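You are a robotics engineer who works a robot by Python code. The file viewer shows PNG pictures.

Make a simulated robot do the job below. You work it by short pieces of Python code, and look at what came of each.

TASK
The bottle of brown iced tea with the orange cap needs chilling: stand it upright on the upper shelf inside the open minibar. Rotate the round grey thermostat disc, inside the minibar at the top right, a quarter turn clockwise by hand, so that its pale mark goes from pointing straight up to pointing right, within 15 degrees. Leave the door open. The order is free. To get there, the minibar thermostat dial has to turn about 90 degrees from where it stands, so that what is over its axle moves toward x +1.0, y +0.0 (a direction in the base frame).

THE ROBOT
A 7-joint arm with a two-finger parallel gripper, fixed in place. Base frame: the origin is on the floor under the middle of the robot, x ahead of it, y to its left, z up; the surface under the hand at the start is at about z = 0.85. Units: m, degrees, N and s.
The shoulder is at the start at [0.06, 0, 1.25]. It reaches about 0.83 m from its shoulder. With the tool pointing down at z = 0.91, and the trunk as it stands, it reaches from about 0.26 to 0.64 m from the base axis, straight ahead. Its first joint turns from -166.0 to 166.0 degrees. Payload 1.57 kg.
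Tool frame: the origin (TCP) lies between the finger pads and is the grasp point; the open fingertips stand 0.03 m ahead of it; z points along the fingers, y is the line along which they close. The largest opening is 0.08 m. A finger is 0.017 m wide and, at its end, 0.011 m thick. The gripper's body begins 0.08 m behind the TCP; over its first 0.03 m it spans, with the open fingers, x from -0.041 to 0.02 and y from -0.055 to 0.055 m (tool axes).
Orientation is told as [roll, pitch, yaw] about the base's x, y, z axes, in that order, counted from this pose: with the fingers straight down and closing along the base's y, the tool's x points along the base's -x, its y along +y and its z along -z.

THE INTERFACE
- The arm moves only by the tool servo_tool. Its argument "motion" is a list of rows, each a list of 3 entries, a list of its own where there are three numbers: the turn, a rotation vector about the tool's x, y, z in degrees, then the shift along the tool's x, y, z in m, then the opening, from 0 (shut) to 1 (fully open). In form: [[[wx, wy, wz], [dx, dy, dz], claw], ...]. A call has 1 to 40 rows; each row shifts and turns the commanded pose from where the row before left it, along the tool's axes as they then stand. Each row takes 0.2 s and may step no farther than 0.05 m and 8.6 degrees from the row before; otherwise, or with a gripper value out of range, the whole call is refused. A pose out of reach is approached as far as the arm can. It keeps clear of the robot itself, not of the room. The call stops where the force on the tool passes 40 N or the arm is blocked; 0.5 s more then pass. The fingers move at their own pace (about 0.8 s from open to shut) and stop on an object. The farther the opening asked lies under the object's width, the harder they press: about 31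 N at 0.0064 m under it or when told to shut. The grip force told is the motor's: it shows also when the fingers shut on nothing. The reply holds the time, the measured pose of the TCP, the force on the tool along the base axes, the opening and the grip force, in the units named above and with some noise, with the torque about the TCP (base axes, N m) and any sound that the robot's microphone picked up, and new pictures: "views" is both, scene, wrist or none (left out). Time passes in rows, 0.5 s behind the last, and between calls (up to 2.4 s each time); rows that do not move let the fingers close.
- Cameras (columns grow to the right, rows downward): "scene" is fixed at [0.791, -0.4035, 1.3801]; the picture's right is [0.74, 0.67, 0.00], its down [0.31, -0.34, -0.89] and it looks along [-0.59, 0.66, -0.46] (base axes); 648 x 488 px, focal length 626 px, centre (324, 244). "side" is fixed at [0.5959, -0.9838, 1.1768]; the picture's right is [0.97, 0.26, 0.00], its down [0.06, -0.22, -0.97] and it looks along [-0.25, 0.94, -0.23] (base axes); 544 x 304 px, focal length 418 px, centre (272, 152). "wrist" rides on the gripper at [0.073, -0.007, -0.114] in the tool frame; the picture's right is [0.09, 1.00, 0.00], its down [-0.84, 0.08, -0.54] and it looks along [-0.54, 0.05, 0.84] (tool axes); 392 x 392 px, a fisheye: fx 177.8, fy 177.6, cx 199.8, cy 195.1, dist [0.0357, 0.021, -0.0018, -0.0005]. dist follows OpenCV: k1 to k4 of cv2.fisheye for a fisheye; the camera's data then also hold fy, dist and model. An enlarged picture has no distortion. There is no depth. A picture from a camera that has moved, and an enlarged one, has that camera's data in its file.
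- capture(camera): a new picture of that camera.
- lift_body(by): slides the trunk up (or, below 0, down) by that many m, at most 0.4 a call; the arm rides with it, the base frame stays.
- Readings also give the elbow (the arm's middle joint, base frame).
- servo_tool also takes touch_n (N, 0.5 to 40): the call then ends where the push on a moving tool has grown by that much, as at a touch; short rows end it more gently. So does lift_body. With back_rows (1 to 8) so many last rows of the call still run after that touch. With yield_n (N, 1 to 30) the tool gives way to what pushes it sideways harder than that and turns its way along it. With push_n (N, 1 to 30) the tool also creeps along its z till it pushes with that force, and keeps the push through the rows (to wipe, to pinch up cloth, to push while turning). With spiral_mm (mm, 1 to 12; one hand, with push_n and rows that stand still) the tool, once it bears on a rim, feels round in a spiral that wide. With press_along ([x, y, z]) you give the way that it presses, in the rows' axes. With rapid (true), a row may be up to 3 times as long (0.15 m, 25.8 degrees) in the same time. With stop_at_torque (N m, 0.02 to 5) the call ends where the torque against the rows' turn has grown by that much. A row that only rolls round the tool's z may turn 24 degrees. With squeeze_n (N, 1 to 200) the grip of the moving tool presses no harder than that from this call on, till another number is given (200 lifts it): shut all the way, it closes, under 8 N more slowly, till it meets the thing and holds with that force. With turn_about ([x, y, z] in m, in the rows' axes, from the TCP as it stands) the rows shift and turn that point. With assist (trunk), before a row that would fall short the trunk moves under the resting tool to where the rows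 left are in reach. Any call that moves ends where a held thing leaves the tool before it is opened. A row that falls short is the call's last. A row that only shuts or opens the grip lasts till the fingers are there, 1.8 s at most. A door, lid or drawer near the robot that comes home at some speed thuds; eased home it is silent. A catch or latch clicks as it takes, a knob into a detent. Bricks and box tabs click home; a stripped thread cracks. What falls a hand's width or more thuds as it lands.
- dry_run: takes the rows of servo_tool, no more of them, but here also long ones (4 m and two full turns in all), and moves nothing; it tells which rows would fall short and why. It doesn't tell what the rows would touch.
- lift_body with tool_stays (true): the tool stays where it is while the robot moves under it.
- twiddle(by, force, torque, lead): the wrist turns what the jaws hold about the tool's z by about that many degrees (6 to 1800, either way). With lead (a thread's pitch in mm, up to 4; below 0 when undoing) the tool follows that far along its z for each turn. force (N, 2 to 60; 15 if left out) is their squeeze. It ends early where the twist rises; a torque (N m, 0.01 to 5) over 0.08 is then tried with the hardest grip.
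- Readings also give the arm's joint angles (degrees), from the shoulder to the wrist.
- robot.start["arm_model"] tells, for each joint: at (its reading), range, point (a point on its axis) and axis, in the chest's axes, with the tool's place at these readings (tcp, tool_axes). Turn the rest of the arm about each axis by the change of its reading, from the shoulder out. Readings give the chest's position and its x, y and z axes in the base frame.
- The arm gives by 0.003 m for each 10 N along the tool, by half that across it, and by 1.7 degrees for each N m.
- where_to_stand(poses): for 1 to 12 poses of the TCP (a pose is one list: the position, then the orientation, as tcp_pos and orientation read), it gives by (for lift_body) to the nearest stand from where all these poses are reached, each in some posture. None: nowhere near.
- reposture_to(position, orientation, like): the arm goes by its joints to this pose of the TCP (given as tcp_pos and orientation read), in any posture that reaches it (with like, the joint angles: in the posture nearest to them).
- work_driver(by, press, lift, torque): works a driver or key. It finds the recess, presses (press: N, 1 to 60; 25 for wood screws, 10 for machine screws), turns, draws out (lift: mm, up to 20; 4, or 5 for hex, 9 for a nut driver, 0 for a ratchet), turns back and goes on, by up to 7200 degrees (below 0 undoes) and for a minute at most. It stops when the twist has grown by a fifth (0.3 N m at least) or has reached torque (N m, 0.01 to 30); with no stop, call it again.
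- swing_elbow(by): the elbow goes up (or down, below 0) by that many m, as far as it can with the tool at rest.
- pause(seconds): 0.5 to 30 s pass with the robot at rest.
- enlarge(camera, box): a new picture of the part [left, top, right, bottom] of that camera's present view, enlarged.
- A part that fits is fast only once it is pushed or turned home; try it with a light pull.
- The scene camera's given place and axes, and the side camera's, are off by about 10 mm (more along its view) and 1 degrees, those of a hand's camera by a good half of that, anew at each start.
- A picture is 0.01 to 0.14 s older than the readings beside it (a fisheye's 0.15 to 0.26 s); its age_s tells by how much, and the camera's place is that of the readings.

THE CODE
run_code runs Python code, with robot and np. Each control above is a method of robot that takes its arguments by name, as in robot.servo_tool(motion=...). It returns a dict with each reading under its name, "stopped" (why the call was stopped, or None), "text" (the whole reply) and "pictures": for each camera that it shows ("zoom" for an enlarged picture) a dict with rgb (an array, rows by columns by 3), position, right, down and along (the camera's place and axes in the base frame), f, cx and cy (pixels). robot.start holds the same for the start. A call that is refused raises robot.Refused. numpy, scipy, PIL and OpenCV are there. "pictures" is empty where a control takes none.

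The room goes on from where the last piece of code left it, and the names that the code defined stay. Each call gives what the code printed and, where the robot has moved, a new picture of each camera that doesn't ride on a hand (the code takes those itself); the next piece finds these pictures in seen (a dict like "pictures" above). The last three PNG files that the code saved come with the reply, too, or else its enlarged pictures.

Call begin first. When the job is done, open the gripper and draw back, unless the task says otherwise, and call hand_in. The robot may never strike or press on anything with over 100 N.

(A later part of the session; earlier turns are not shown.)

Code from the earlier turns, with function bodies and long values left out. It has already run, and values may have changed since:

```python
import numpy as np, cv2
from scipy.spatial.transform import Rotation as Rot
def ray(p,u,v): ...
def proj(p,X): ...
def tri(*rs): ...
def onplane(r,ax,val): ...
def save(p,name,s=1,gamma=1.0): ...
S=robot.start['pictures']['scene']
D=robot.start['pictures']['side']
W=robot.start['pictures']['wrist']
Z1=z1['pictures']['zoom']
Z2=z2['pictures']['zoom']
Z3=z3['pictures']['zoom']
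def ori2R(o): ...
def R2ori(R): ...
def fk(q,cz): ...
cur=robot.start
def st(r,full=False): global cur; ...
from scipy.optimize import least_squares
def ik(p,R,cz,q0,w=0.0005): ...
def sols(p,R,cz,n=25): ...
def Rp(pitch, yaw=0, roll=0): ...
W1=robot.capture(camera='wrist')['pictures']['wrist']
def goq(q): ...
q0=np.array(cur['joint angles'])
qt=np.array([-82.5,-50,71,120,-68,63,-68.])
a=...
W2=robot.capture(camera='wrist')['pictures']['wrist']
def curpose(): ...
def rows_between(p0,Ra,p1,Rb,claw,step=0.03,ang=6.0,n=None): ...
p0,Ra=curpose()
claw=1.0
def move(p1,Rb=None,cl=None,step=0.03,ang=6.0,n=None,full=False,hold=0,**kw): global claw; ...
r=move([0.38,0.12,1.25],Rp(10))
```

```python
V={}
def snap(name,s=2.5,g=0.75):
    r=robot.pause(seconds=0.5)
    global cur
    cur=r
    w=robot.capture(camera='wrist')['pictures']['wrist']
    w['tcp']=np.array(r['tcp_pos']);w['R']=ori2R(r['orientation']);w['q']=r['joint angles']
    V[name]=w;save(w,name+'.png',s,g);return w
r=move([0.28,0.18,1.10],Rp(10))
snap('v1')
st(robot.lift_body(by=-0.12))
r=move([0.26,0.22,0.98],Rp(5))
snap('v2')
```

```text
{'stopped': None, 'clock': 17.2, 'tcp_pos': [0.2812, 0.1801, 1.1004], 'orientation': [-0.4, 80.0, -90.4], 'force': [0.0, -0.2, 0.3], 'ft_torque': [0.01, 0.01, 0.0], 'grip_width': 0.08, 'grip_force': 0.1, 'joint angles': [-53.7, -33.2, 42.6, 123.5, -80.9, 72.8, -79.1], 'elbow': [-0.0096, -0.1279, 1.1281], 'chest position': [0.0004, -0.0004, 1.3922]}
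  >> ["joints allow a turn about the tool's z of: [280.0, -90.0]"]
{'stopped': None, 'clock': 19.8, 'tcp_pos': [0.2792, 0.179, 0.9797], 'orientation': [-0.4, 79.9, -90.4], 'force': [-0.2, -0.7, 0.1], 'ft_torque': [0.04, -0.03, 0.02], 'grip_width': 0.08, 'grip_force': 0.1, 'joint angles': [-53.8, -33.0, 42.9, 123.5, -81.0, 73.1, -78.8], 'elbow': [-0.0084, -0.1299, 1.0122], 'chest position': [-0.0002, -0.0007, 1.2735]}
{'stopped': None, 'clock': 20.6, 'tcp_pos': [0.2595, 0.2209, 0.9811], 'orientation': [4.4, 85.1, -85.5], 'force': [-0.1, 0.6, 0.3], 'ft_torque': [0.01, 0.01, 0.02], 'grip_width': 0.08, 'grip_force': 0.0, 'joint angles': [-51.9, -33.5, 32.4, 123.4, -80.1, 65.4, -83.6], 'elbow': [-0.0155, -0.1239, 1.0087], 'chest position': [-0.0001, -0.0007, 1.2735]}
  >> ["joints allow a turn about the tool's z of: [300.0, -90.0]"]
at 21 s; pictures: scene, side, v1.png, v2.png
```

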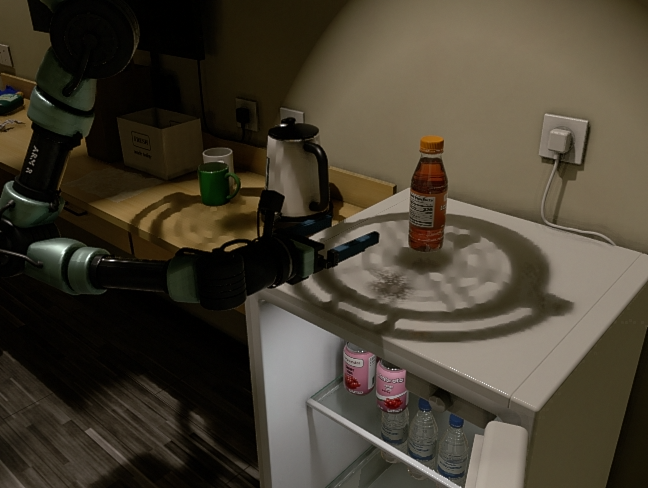

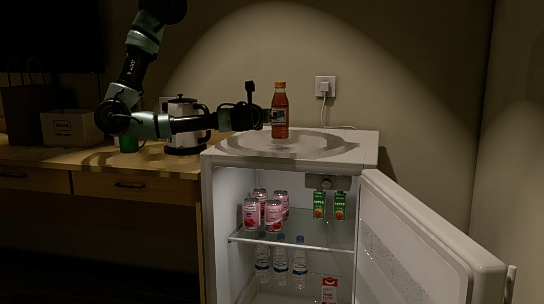

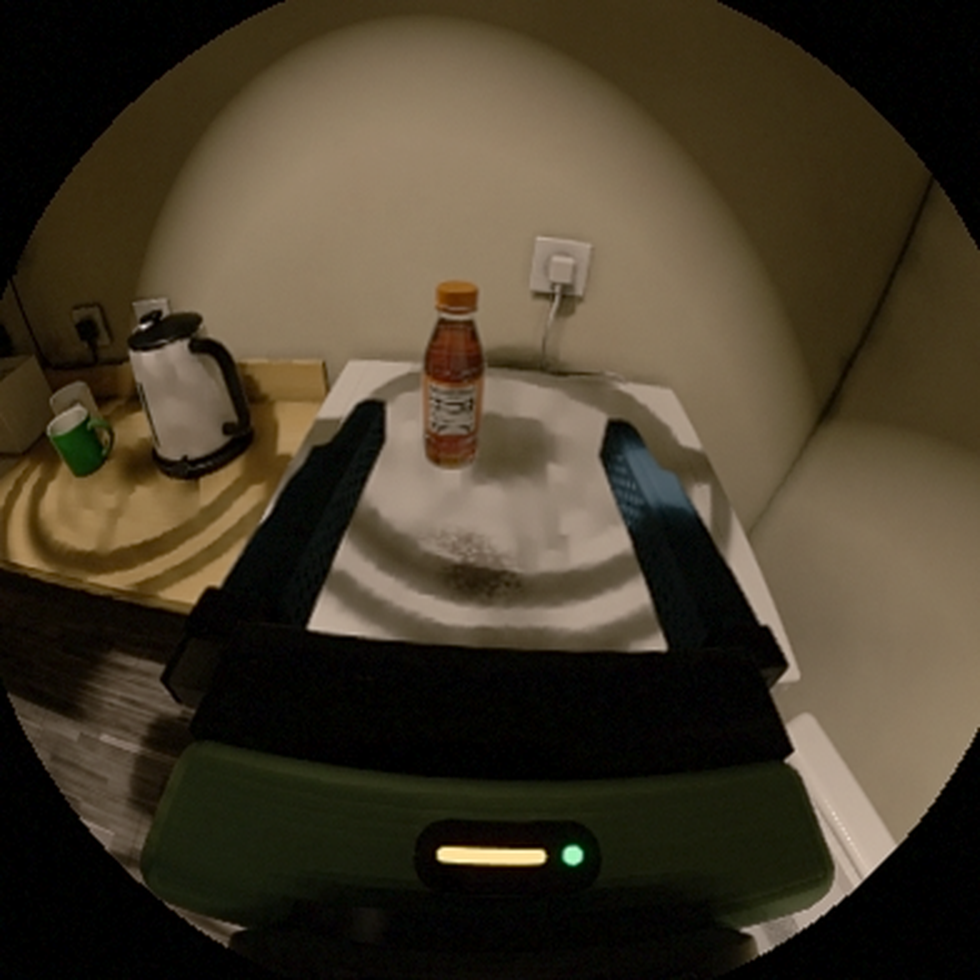

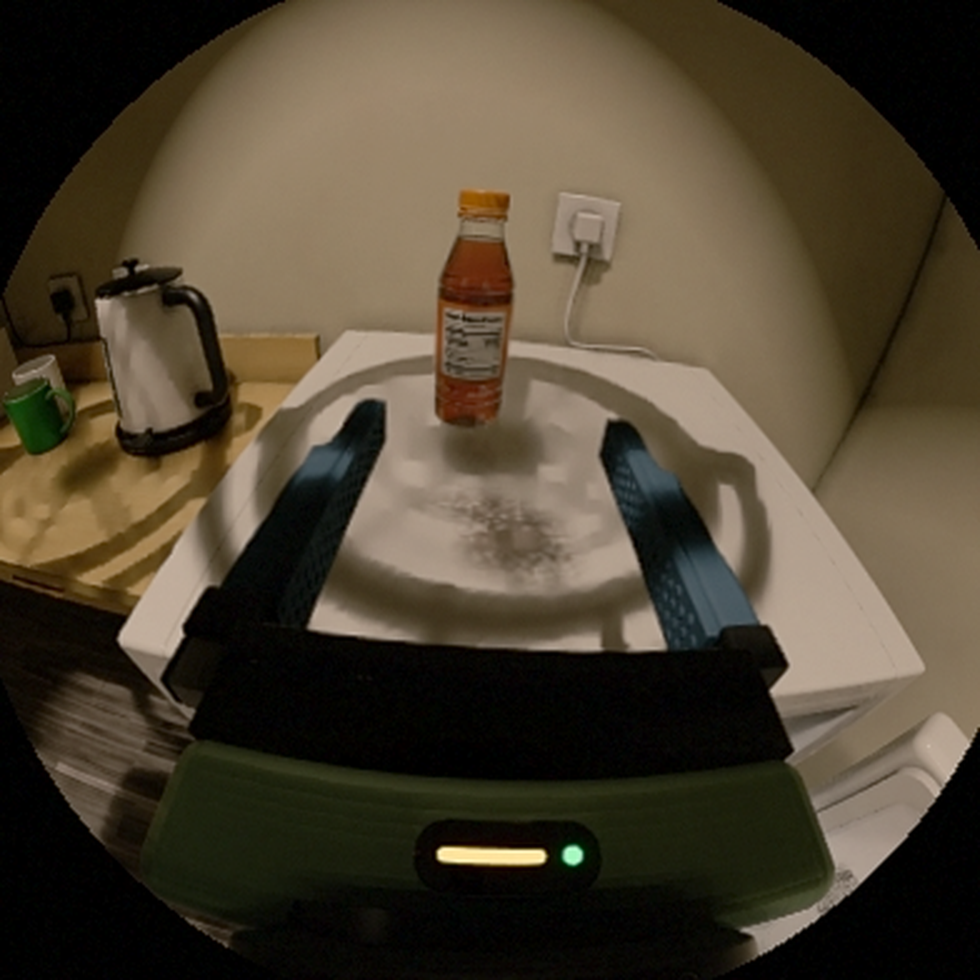

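```python
r=move([0.28,0.02,0.98],Rp(10))
snap('v3')
st(robot.lift_body(by=-0.2))
snap('v4')
```

```text
{'stopped': None, 'clock': 22.9, 'tcp_pos': [0.2799, 0.02, 0.9792], 'orientation': [-0.7, 80.2, -90.8], 'force': [0.3, -0.6, 0.2], 'ft_torque': [-0.01, 0.01, 0.0], 'grip_width': 0.08, 'grip_force': 0.1, 'joint angles': [-55.5, -39.2, 66.4, 110.3, -64.3, 93.9, -88.7], 'elbow': [-0.0183, -0.163, 1.0315], 'chest position': [-0.0002, -0.0006, 1.2735]}
  >> ["joints allow a turn about the tool's z of: [280.0, -90.0]"]
{'stopped': None, 'clock': 26.3, 'tcp_pos': [0.2807, 0.0197, 0.7798], 'orientation': [-0.7, 80.3, -90.8], 'force': [0.2, -0.3, -0.5], 'ft_torque': [0.04, 0.03, -0.02], 'grip_width': 0.08, 'grip_force': 0.1, 'joint angles': [-55.7, -39.1, 66.7, 110.3, -64.3, 94.0, -88.5], 'elbow': [-0.0161, -0.1631, 0.8352], 'chest position': [-0.0001, -0.0, 1.0728]}
at 27 s; pictures: scene, side, v3.png, v4.png
```

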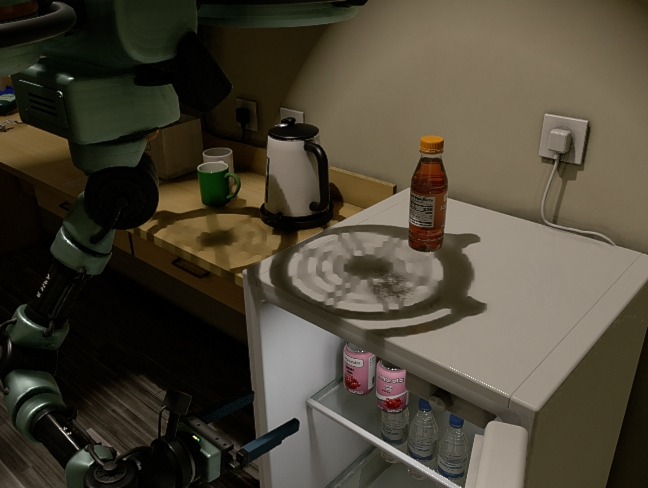

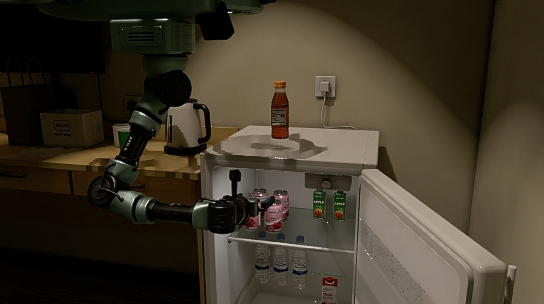

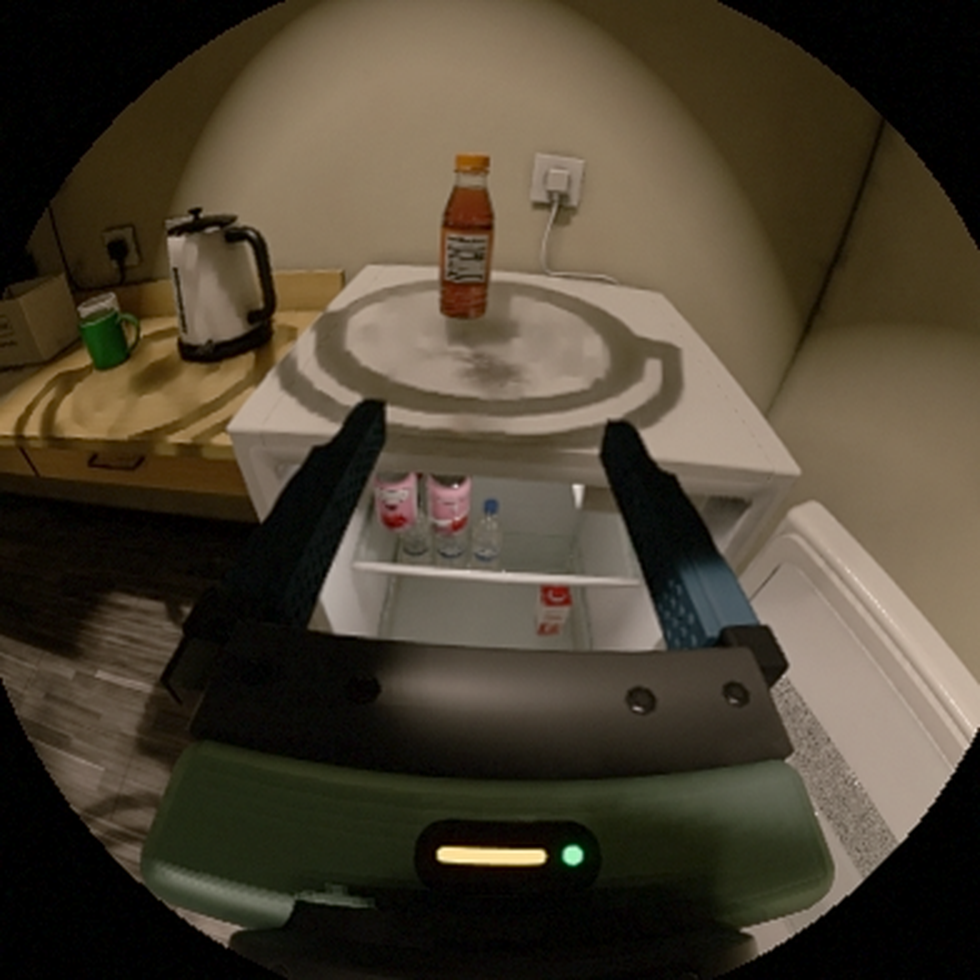

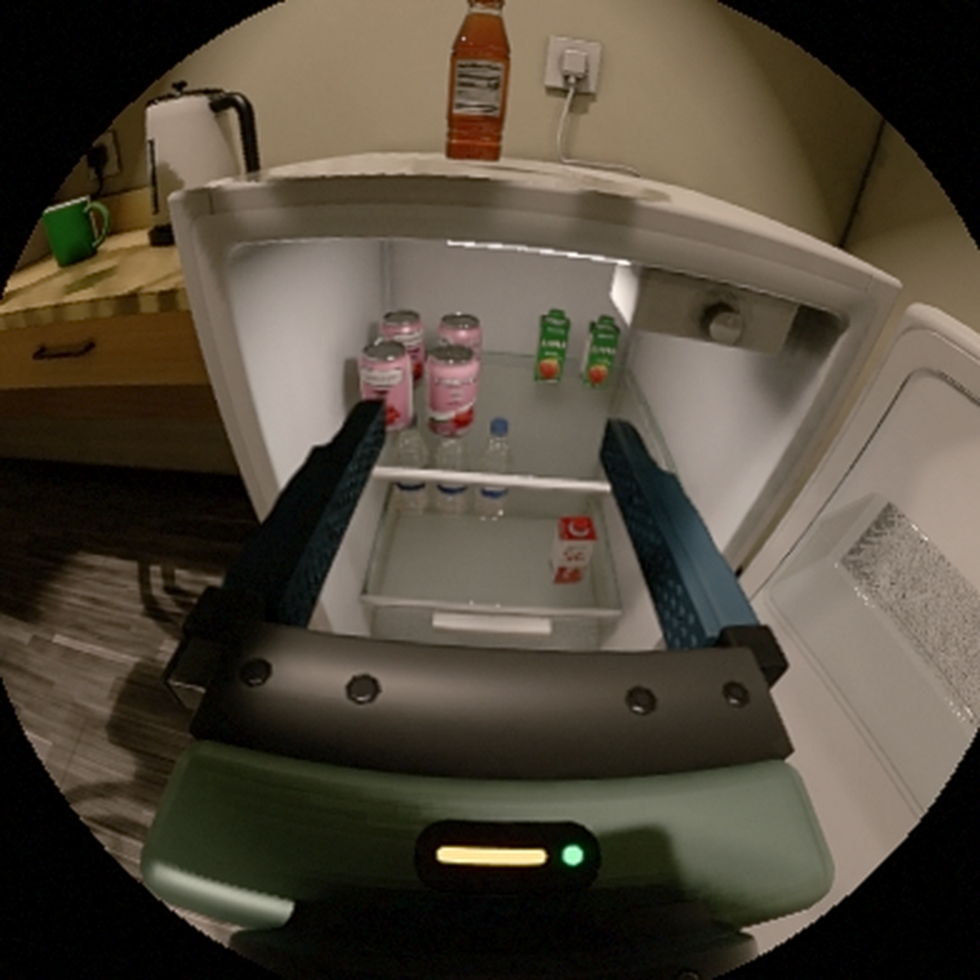

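```python
def wr(name,u,v,s=2.5): return ray(V[name],(u+.5)/s-.5,(v+.5)/s-.5)
V['v0']=W;V['v00']=W1
print('FL top',tri(wr('v2',118,640),wr('v3',228,430),wr('v4',168,196),wr('v0',408,35,2),wr('v00',405,71,2)))
print('FR top',tri(wr('v1',800,679),wr('v2',925,671),wr('v3',801,472),wr('v4',902,285),wr('v0',375,432,2),wr('v00',378,382,2)))
print('BL top',tri(wr('v1',349,361),wr('v2',346,331),wr('v3',367,265),wr('v0',756,152,2),wr('v00',690,149,2)))
print('BR top',tri(wr('v1',671,389),wr('v2',706,368),wr('v3',662,292),wr('v0',641,444,2),wr('v00',608,401,2)))
print('cap',tri(wr('v1',457,287),wr('v2',485,192),wr('v3',473,157),wr('v0',727,283,2),wr('v00',633,243,2)))
print('dial',tri(wr('v4',727,326),ray(Z2,257,107),ray(Z3,398,262)))
print('blue cap',tri(wr('v4',499,424),wr('v3',490,503)))
print('cream',tri(wr('v4',579,526),wr('v3',557,594)))
print('shelf L',tri(wr('v4',373,472),wr('v3',355,565)))
```

```text
FL top (array([0.0485, 0.2061, 0.8551]), [0.0056, 0.0022, 0.0028, 0.0035, 0.0056])
FR top (array([0.5783, 0.2066, 0.8563]), [0.0069, 0.0045, 0.0032, 0.0061, 0.0041, 0.0064])
BL top (array([0.0522, 0.6892, 0.8696]), [0.005, 0.0027, 0.0013, 0.0029, 0.0017])
BR top (array([0.566 , 0.6878, 0.8713]), [0.0057, 0.0019, 0.0053, 0.0066, 0.0005])
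cap (array([0.2368, 0.4791, 1.0621]), [0.0053, 0.0019, 0.0023, 0.0025, 0.0022])
dial (array([0.4491, 0.2122, 0.7828]), [0.0049, 0.0116, 0.0104])
blue cap (array([0.303 , 0.5858, 0.4186]), [0.0012, 0.0012])
cream (array([0.4448, 0.4137, 0.3483]), [0.0006, 0.0006])
shelf L (array([0.1201, 0.3207, 0.5208]), [0.0262, 0.0262])
at 27 s; pictures: none, as the robot has not moved
```

```python
r=move([0.37,0.09,0.72],Rp(0))
snap('v5')
r=move([0.37,0.09,0.76],Rp(0,0,-80))
snap('v6')
r=move([0.27,0.10,0.66],Rp(0,0,0))
snap('v7')
```

```text
{'stopped': None, 'clock': 28.3, 'tcp_pos': [0.3699, 0.0906, 0.7197], 'orientation': [134.3, 89.6, 44.6], 'force': [0.1, 0.1, -0.2], 'ft_torque': [0.02, -0.01, -0.02], 'grip_width': 0.08, 'grip_force': 0.1, 'joint angles': [-84.8, -23.3, 82.3, 82.9, -66.6, 91.4, -99.7], 'elbow': [0.0806, -0.1184, 0.7927], 'chest position': [-0.0001, -0.0, 1.0728]}
  >> ["joints allow a turn about the tool's z of: [310.0, -70.0]"]
{'stopped': None, 'clock': 31.9, 'tcp_pos': [0.3698, 0.0903, 0.762], 'orientation': [89.9, 10.2, 0.0], 'force': [-0.4, 0.9, -1.0], 'ft_torque': [0.03, 0.0, 0.01], 'grip_width': 0.08, 'grip_force': 0.1, 'joint angles': [-78.5, -17.1, 85.8, 92.5, -73.1, 96.7, -168.6], 'elbow': [0.072, -0.0892, 0.7846], 'chest position': [0.0, -0.0007, 1.072]}
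  >> ["joints allow a turn about the tool's z of: [360.0, 0.0]"]
{'stopped': None, 'clock': 35.6, 'tcp_pos': [0.2711, 0.1015, 0.659], 'orientation': [169.4, 89.6, 79.2], 'force': [0.0, -0.6, 0.7], 'ft_torque': [0.0, 0.0, -0.03], 'grip_width': 0.08, 'grip_force': 0.1, 'joint angles': [-58.0, -30.5, 48.4, 85.3, -63.7, 86.9, -114.1], 'elbow': [0.006, -0.1263, 0.8068], 'chest position': [0.0001, 0.0002, 1.0722]}
  >> ["joints allow a turn about the tool's z of: [330.0, -60.0]"]
at 36 s; pictures: scene, side, v5.png, v6.png, v7.png
```

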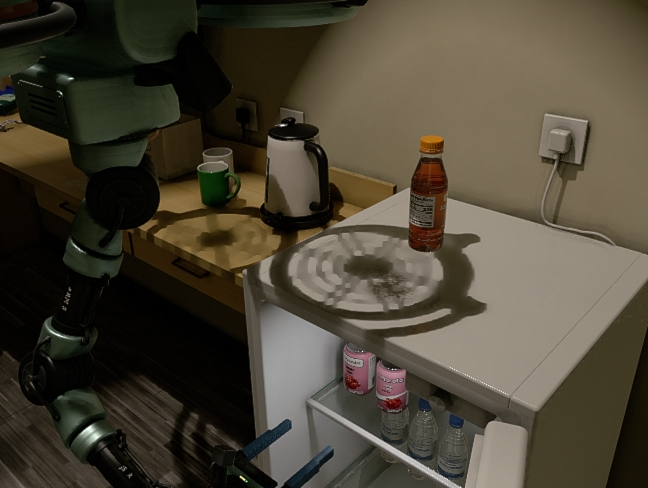

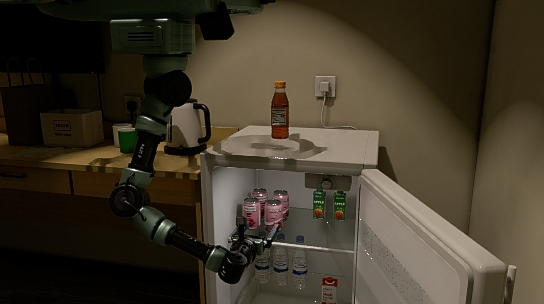

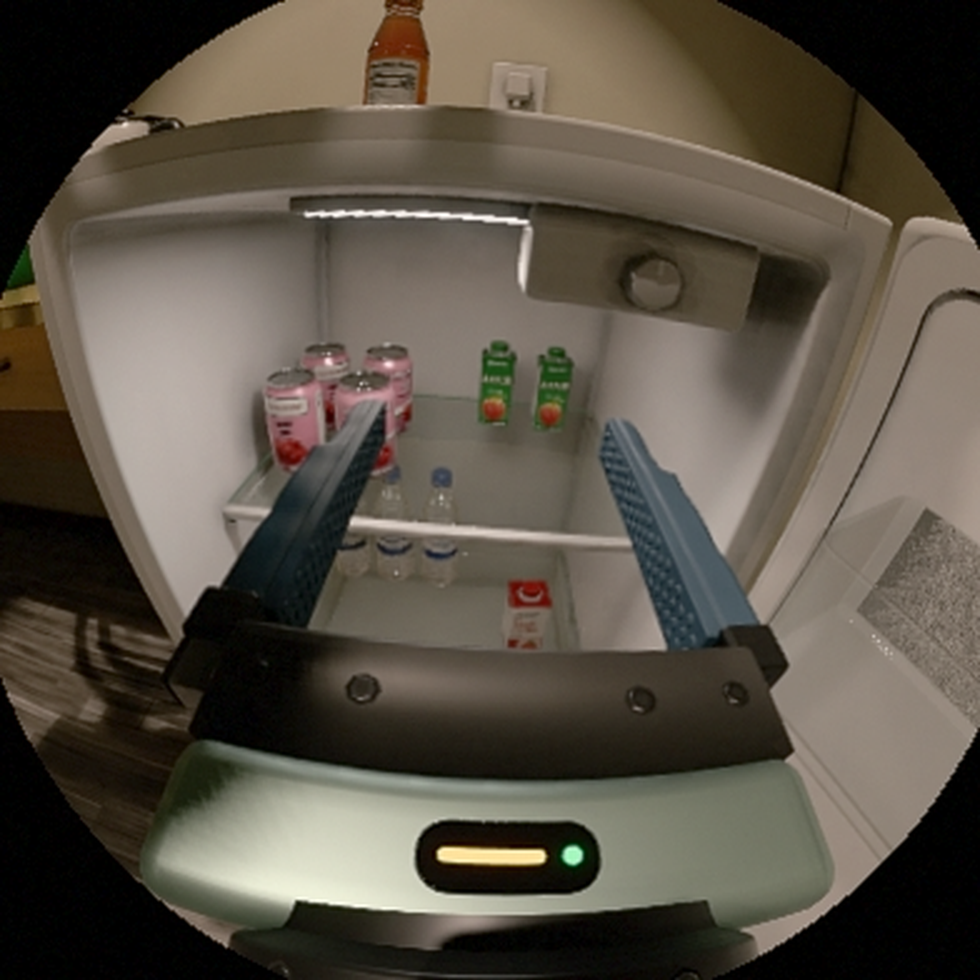

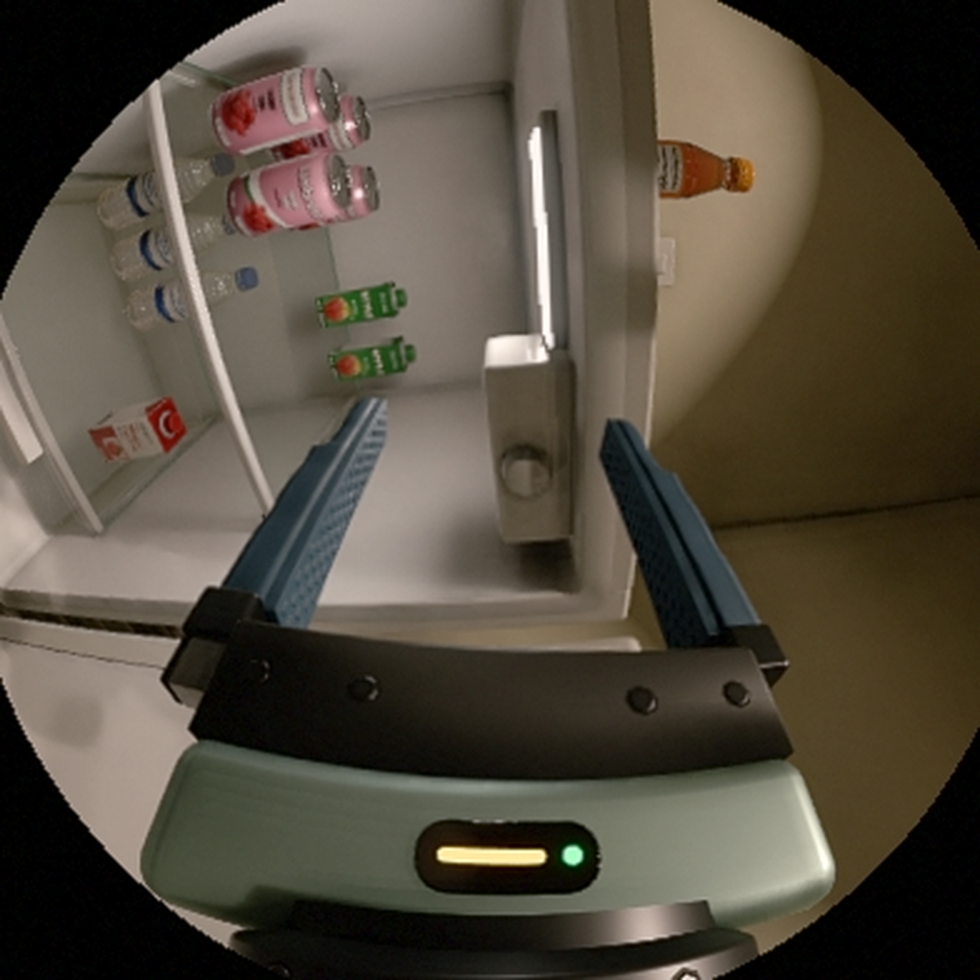

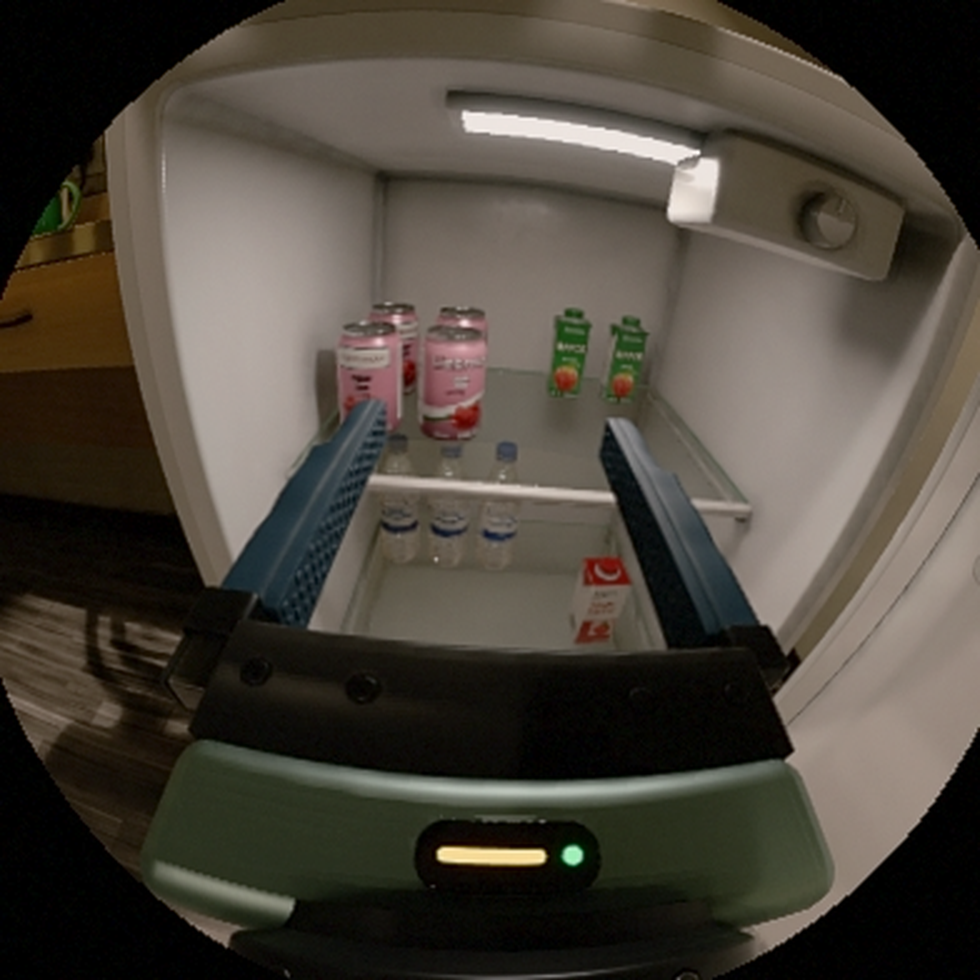

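```python
V['v0']['tcp']=np.array(robot.start['tcp_pos']);V['v0']['R']=ori2R(robot.start['orientation'])
V['v00']['tcp']=np.array([0.2922,0.2164,1.3176]);V['v00']['R']=ori2R([-0.1,0,0])
for k,w in V.items():
    print(k,w['R'].T@(w['position']-w['tcp']),w['R'].T@w['along'],w['R'].T@w['right'])
FX={'S':(S,'scene',1),'D':(D,'side',1),'Z1':(Z1,'side',1),'Z2':(Z2,'side',1),'Z3':(Z3,'scene',1)}
OBS={
'FL':dict(v2=(118,640),v3=(228,430),v4=(168,196),v0=(408,35),v00=(405,71),S=(243,271),D=(201,153)),
'FR':dict(v1=(800,679),v2=(925,671),v3=(801,472),v4=(902,285),v5=(893,223),v6=(628,617),v0=(375,432),v00=(378,382),S=(535,411)),
'BL':dict(v1=(349,361),v2=(346,331),v3=(367,265),v0=(756,152),v00=(690,149)),
'BR':dict(v1=(671,389),v2=(706,368),v3=(662,292),v0=(641,444),v00=(608,401),D=(379,131)),
'cap':dict(v1=(457,287),v2=(485,192),v3=(473,157),v6=(751,175),v0=(727,283),v00=(633,243),S=(432,139),D=(280,82)),
'dial':dict(v4=(727,326),v5=(655,283),v6=(526,472),v7=(832,221),Z2=(257,107),Z3=(398,262)),
'blue':dict(v4=(499,427),v3=(490,506),v5=(442,477),v6=(247,279),v7=(507,451),Z1=(272,180),Z3=(449,305)),
'j1':dict(v4=(555,314),v5=(499,346),v6=(402,297),v7=(573,313),Z2=(227,133)),
'j2':dict(v4=(606,320),v5=(557,352),v6=(410,352),v7=(632,321),Z2=(316,141)),
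'canFR':dict(v4=(451,353),v5=(364,381),v6=(339,180),v7=(456,333),Z1=(218,106)),
'canFL':dict(v4=(384,349),v5=(290,378),v6=(326,95),v7=(369,329),Z1=(172,101)),
'canBR':dict(v4=(460,319),v5=(387,351),v6=(370,187),v7=(462,312),Z1=(232,86)),
'lamp':dict(v5=(291,199),v6=(556,111),v7=(447,92)),
'shelfL':dict(v5=(226,510),v6=(153,80),Z3=(48,257),Z1=(128,181)),
'cream':dict(v4=(579,526),v5=(531,592),v6=(168,426),v7=(606,571),Z1=(332,264)),
'sock':dict(v1=(536,236),v2=(559,192),v3=(535,152),v4=(549,35),v5=(494,62),S=(545,113),D=(315,76)),
}
CAL=np.zeros(18)
def corr(p,kind,c=None):
    c=CAL if c is None else c
    i={'wrist':0,'scene':6,'side':12}[kind]
    q=dict(p)
    if kind=='wrist':
        Rw=p['R'];dp=Rw@c[0:3];dR=Rot.from_rotvec(Rw@c[3:6]).as_matrix()
    else: dp=c[i:i+3];dR=Rot.from_rotvec(c[i+3:i+6]).as_matrix()
    q['position']=p['position']+dp
    for k in ('right','down','along'): q[k]=dR@p[k]
    return q
def getcam(k,c=None):
    if k in FX: return corr(FX[k][0],FX[k][1],c),FX[k][2]
    return corr(V[k],'wrist',c),(2 if k in('v0','v00') else 2.5)
def oray(k,u,v,c=None):
    p,s=getcam(k,c);return ray(p,(u+.5)/s-.5,(v+.5)/s-.5)
# known points: fingertips
fa=a if isinstance(a,dict) else None
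KN=[]
def ba():
    global CAL,PTS
    names=list(OBS);X0=np.array([tri(*[oray(k,*uv) for k,uv in OBS[n].items()])[0] for n in names])
    def f(x):
        c=x[:18];X=x[18:].reshape(-1,3);cams={};res=[]
        for n,P in list(zip([OBS[n] for n in names],X))+KN:
            for k,uv in n.items():
                if k not in cams: cams[k]=getcam(k,c)
                p,s=cams[k]
                sig=0.6 if k in V else max(0.8,p['f']/700)
                res+=list((proj(p,P)-((np.array(uv)+.5)/s-.5))/sig)
        pr=np.r_[c[0:3]/0.005,c[3:6]/0.01,c[6:9]/0.01,c[9:12]/0.017,c[12:15]/0.01,c[15:18]/0.017]
        return np.r_[res,pr]
    s=least_squares(f,np.r_[CAL,X0.ravel()],loss='soft_l1',x_scale=0.01)
    CAL=s.x[:18];PTS=dict(zip(names,s.x[18:].reshape(-1,3)))
    print('rms',np.sqrt(np.mean(s.fun**2)));print(CAL.reshape(-1,3))
    for n in names: print(n,PTS[n],tri(*[oray(k,*uv) for k,uv in OBS[n].items()])[1])
ba()
w=corr(V['v7'],'wrist')
for sy in (1,-1):
  for sx in (1,-1):
    print(sy,sx,(proj(w,w['tcp']+w['R']@np.array([sx*0.0085,sy*0.04,0.03]))+.5)*2.5-.5)
```

```text
v1 [ 0.0734 -0.0082 -0.1137] [-0.5394  0.0471  0.8407] [0.0912 0.9958 0.0029]
v2 [ 0.0737 -0.0053 -0.1125] [-0.5396  0.0474  0.8405] [0.0925 0.9957 0.0032]
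v3 [ 0.0744 -0.005  -0.1127] [-0.5389  0.0467  0.841 ] [0.0901 0.996  0.0024]
v4 [ 0.0735 -0.005  -0.1136] [-0.5398  0.0505  0.8402] [ 0.0904  0.9959 -0.0018]
v0 [ 0.0723 -0.0056 -0.1159] [-0.5382  0.0521  0.8412] [ 0.0933  0.9957 -0.0019]
v00 [ 0.0723 -0.006  -0.1153] [-0.5399  0.0512  0.8401] [ 0.0914  0.9958 -0.002 ]
v5 [ 0.0727 -0.0078 -0.1137] [-0.5396  0.0492  0.8405] [0.0911 0.9958 0.0001]
v6 [ 0.0724 -0.0075 -0.1131] [-0.539   0.0526  0.8407] [ 0.0931  0.9957 -0.0027]
v7 [ 0.0732 -0.0067 -0.1145] [-0.5387  0.0522  0.8409] [ 0.0928  0.9958 -0.0024]
rms 1.4000690217232268
[[-0.0017  0.0009 -0.0044]
 [-0.0055 -0.0091  0.0003]
 [ 0.0088 -0.0024  0.0023]
 [-0.0024  0.0175 -0.0034]
 [-0.0014  0.0023 -0.0118]
 [-0.0071  0.002  -0.0047]]
FL [0.0492 0.2069 0.8492] [0.001, 0.0009, 0.0008, 0.0007, 0.0009, 0.0012, 0.0009]
FR [0.5912 0.206  0.8485] [0.0001, 0.0006, 0.0015, 0.0016, 0.0016, 0.002, 0.0017, 0.0014, 0.0006]
BL [0.0489 0.7136 0.852 ] [0.0016, 0.0007, 0.0005, 0.001, 0.0018]
BR [0.5914 0.7203 0.8503] [0.0017, 0.0013, 0.0018, 0.0017, 0.0018, 0.0011]
cap [0.2401 0.4904 1.0568] [0.0011, 0.0011, 0.0034, 0.0036, 0.0019, 0.0003, 0.0011, 0.0013]
dial [0.4497 0.2152 0.773 ] [0.0028, 0.0007, 0.0025, 0.0008, 0.0004, 0.0005]
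blue [0.3088 0.5524 0.4251] [0.0023, 0.0023, 0.0007, 0.0014, 0.0018, 0.001, 0.0008]
j1 [0.3779 0.5785 0.6296] [0.001, 0.0008, 0.0013, 0.0014, 0.0021]
j2 [0.4587 0.5768 0.6297] [0.0002, 0.0004, 0.0023, 0.0025, 0.0023]
canFR [0.2346 0.4088 0.6276] [0.0011, 0.0006, 0.001, 0.0015, 0.0001]
canFL [0.1496 0.4103 0.6272] [0.0015, 0.0011, 0.0018, 0.0005, 0.0021]
canBR [0.2337 0.5218 0.6275] [0.0018, 0.0004, 0.0019, 0.0003, 0.0003]
lamp [0.2315 0.257  0.8072] [0.0011, 0.0004, 0.0011]
shelfL [0.0997 0.3094 0.516 ] [0.0055, 0.0169, 0.0042, 0.0089]
cream [0.448  0.3982 0.3456] [0.0014, 0.0007, 0.0022, 0.0029, 0.0028]
sock [0.3276 0.7464 1.0631] [0.0009, 0.0007, 0.001, 0.0011, 0.0016, 0.0011, 0.0017]
1 1 [604.4071 418.8959]
1 -1 [595.5711 458.3519]
-1 1 [387.8795 401.275 ]
-1 -1 [389.097  442.3967]
at 36 s; pictures: none, as the robot has not moved
```

```python
def T(**o):
    X,e=tri(*[oray(k,*uv) for k,uv in o.items()]);return X.round(4),e
print('door near top',T(v4=(915,309),v5=(910,222),v3=(795,510),v2=(925,718),D=(363,171)))
print('door far top',T(v0=(128,462),v00=(160,420),D=(482,268)))
print('box BL front',T(v5=(528,294),v6=(486,366),v7=(712,223),v4=(637,329),Z2=(163,121)))
print('box BR front',T(v5=(742,332),v6=(504,543),v7=(884,280),v4=(780,354),Z2=(356,136)))
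print('box TR front',T(v5=(760,247),v6=(573,538),v7=(906,205)))
print('shelfL',T(v5=(226,510),Z3=(48,257),Z1=(128,181)))
print('shelfR',onplane(oray('v7',749,510),2,0.516))
for y in (0.207,):
    print('opening top',onplane(oray('v5',420,187),1,y),onplane(oray('v5',650,203),1,y),onplane(oray('v7',600,80),1,y),onplane(oray('v6',582,400),1,y))
    print('opening sides',onplane(oray('v5',72,260),1,y),onplane(oray('v5',830,285),1,y),onplane(oray('v6',500,592),1,y))
za=robot.enlarge(camera='side',box=[320,160,520,304])['pictures']['zoom'];save(za,'a.png',2,0.6)
zb=robot.enlarge(camera='wrist',box=[300,55,365,120])['pictures']['zoom'];save(zb,'b.png',2,0.7)
print({k:v for k,v in zb.items() if k!='rgb'},zb['rgb'].shape)
```

```text
door near top (array([0.5627, 0.1643, 0.8413]), [0.0054, 0.0005, 0.0024, 0.0094, 0.007])
door far top (array([ 0.7572, -0.337 ,  0.8374]), [0.0004, 0.0022, 0.0023])
box BL front (array([0.3825, 0.2281, 0.7539]), [0.0009, 0.0033, 0.0017, 0.0053, 0.0004])
box BR front (array([0.5178, 0.2288, 0.754 ]), [0.0007, 0.0015, 0.0012, 0.0024, 0.0007])
box TR front (array([0.5146, 0.2262, 0.8059]), [0.0012, 0.0011, 0.0004])
shelfL (array([0.0945, 0.3134, 0.5106]), [0.0019, 0.0006, 0.0013])
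shelfR [0.5397 0.3078 0.516 ]
opening top [0.3225 0.207  0.8082] [0.4362 0.207  0.814 ] [0.3049 0.207  0.808 ] [0.3969 0.207  0.8074]
opening sides [0.0901 0.207  0.7852] [0.557  0.207  0.7975] [0.5467 0.207  0.7472]
{'position': array([ 0.2642, -0.0132,  0.7317]), 'right': array([ 0.9955, -0.0046,  0.0956]), 'down': array([ 0.0781, -0.5376, -0.8396]), 'along': array([ 0.0552,  0.8432, -0.5348]), 'f': 237.7, 'cx': -117.9, 'cy': 509.5, 'age_s': 0.212} (392, 392, 3)
at 36 s; pictures: a.png, b.png
```

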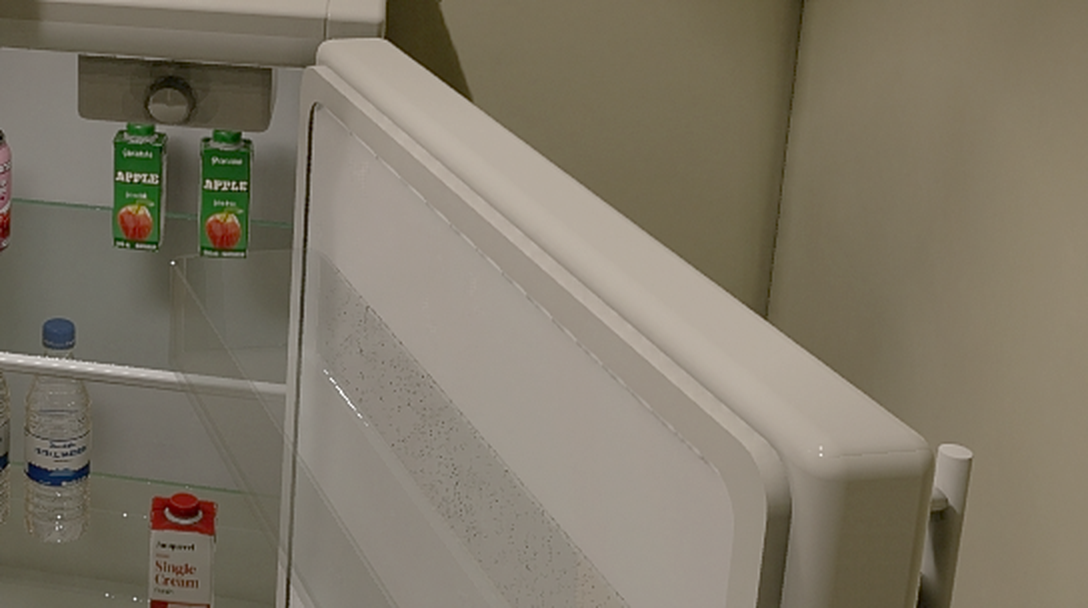

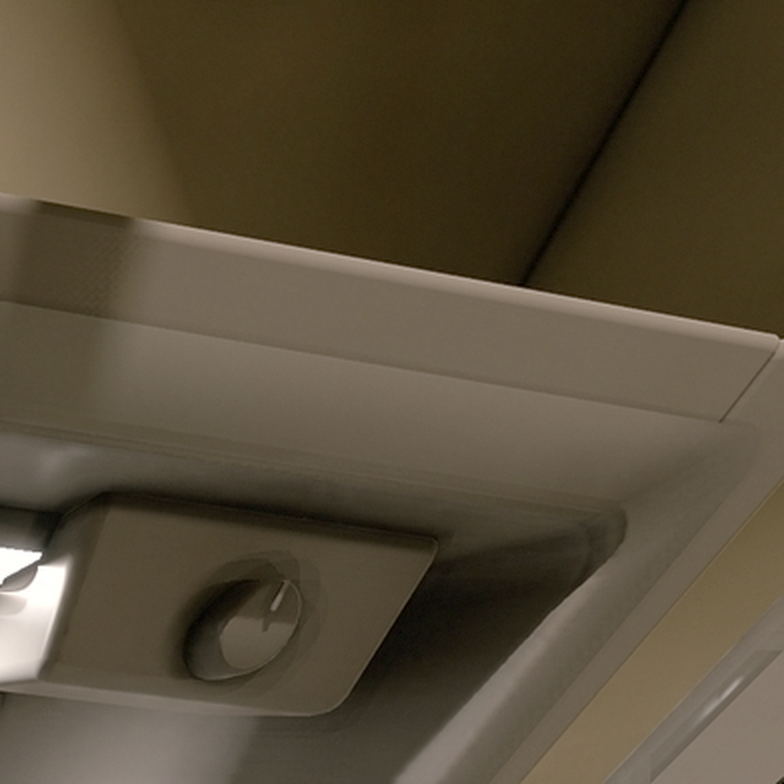

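```python
o,d=ray(corr(za,'side'),174/2,262/2)
for y in (0.07,0.09,0.11,0.13): print(onplane((o,d),1,y))
print('bin',tri((o,d),oray('v4',878,492),oray('v5',900,495)))
r=move([0.36,0.10,0.76],Rp(0))
r=move([0.45,0.125,0.773],Rp(0))
def zsnap(name,X,half=22,g=0.7,s=2):
    w=snap(name+'_full')
    u,v=proj(corr(w,'wrist'),X)
    z=robot.enlarge(camera='wrist',box=[int(u-half),int(v-half),int(u+half),int(v+half)])['pictures']['zoom']
    z['R']=w['R'];z['tcp']=w['tcp'];V[name]=z;save(z,name+'.png',2.5,g);return z
z=zsnap('d1',PTS['dial'],35)
```

```text
[0.473  0.07   0.7159]
[0.4707 0.09   0.7074]
[0.4683 0.11   0.6988]
[0.466  0.13   0.6903]
bin (array([0.4801, 0.0466, 0.7459]), [0.0188, 0.0161, 0.0041])
{'stopped': None, 'clock': 37.5, 'tcp_pos': [0.3605, 0.0998, 0.761], 'orientation': [103.3, 89.9, 13.2], 'force': [-0.1, -0.3, 0.2], 'ft_torque': [0.0, 0.02, 0.0], 'grip_width': 0.08, 'grip_force': 0.1, 'joint angles': [-76.9, -25.2, 75.3, 94.7, -65.6, 87.9, -92.1], 'elbow': [0.0612, -0.1241, 0.8002], 'chest position': [-0.0, 0.0002, 1.0722]}
  >> ["joints allow a turn about the tool's z of: [300.0, -80.0]"]
{'stopped': None, 'clock': 38.9, 'tcp_pos': [0.4505, 0.1264, 0.7711], 'orientation': [-42.4, 89.8, -132.2], 'force': [-0.7, 0.1, -0.3], 'ft_torque': [0.01, 0.0, 0.03], 'grip_width': 0.08, 'grip_force': 0.0, 'joint angles': [-114.7, -30.9, 101.3, 78.7, -59.2, 80.9, -93.9], 'elbow': [0.1522, -0.1334, 0.8174], 'chest position': [0.0002, 0.0002, 1.0724]}
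  >> ["joints allow a turn about the tool's z of: [300.0, -80.0]"]
at 39 s; pictures: scene, side, d1_full.png, d1.png
```

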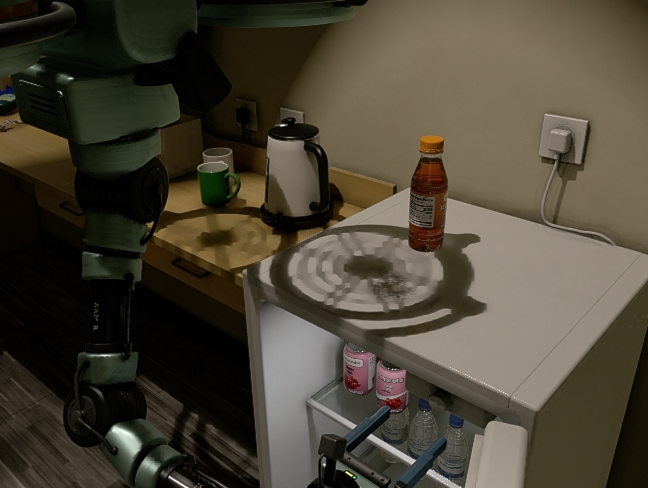

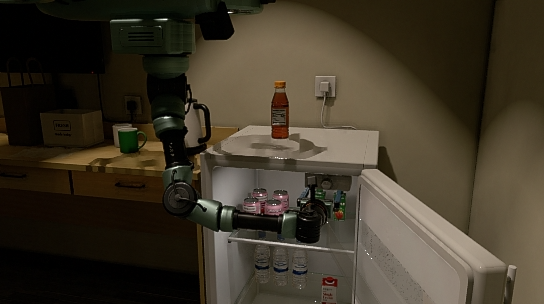

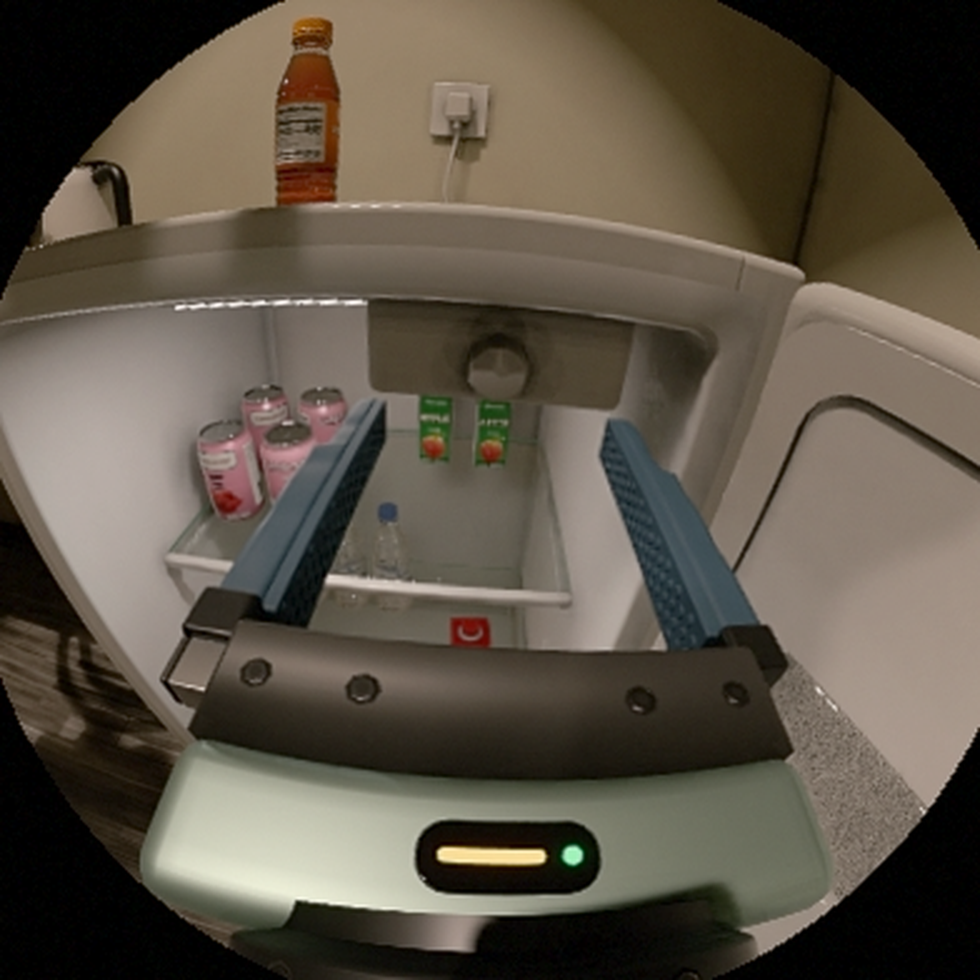

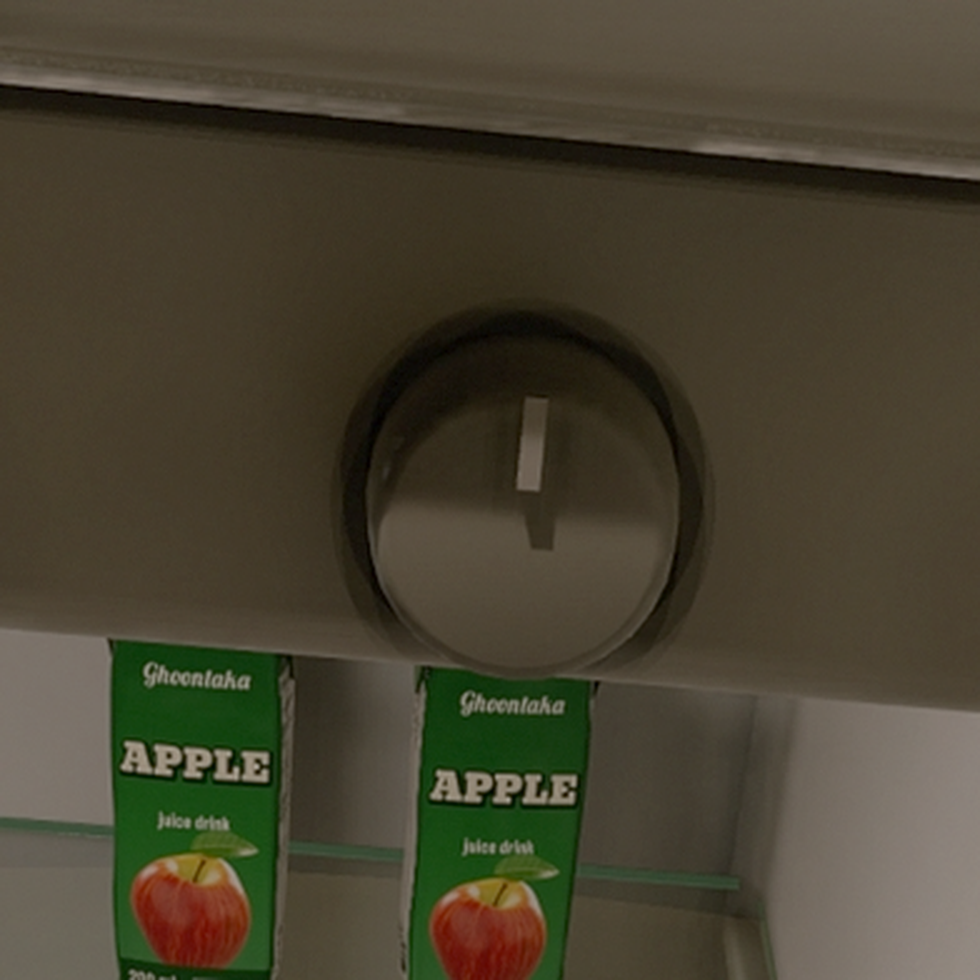

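```python
def crop(p,box,s,g,name):
    a=np.asarray(p['rgb'])[box[1]:box[3],box[0]:box[2]].astype(float)
    lo,hi=np.percentile(a,2),np.percentile(a,99.5)
    a=np.clip((a-lo)/(hi-lo),0,1)*255
    save(a,name,s,g)
crop(V['v0'],[50,110,210,250],6,1,'a.png')
crop(V['v00'],[60,110,210,230],6,1,'b.png')
zc=robot.enlarge(camera='side',box=[280,165,400,260])['pictures']['zoom'];save(zc,'c.png',2.2,0.55)
```

```text
at 39 s; pictures: a.png, b.png, c.png
```

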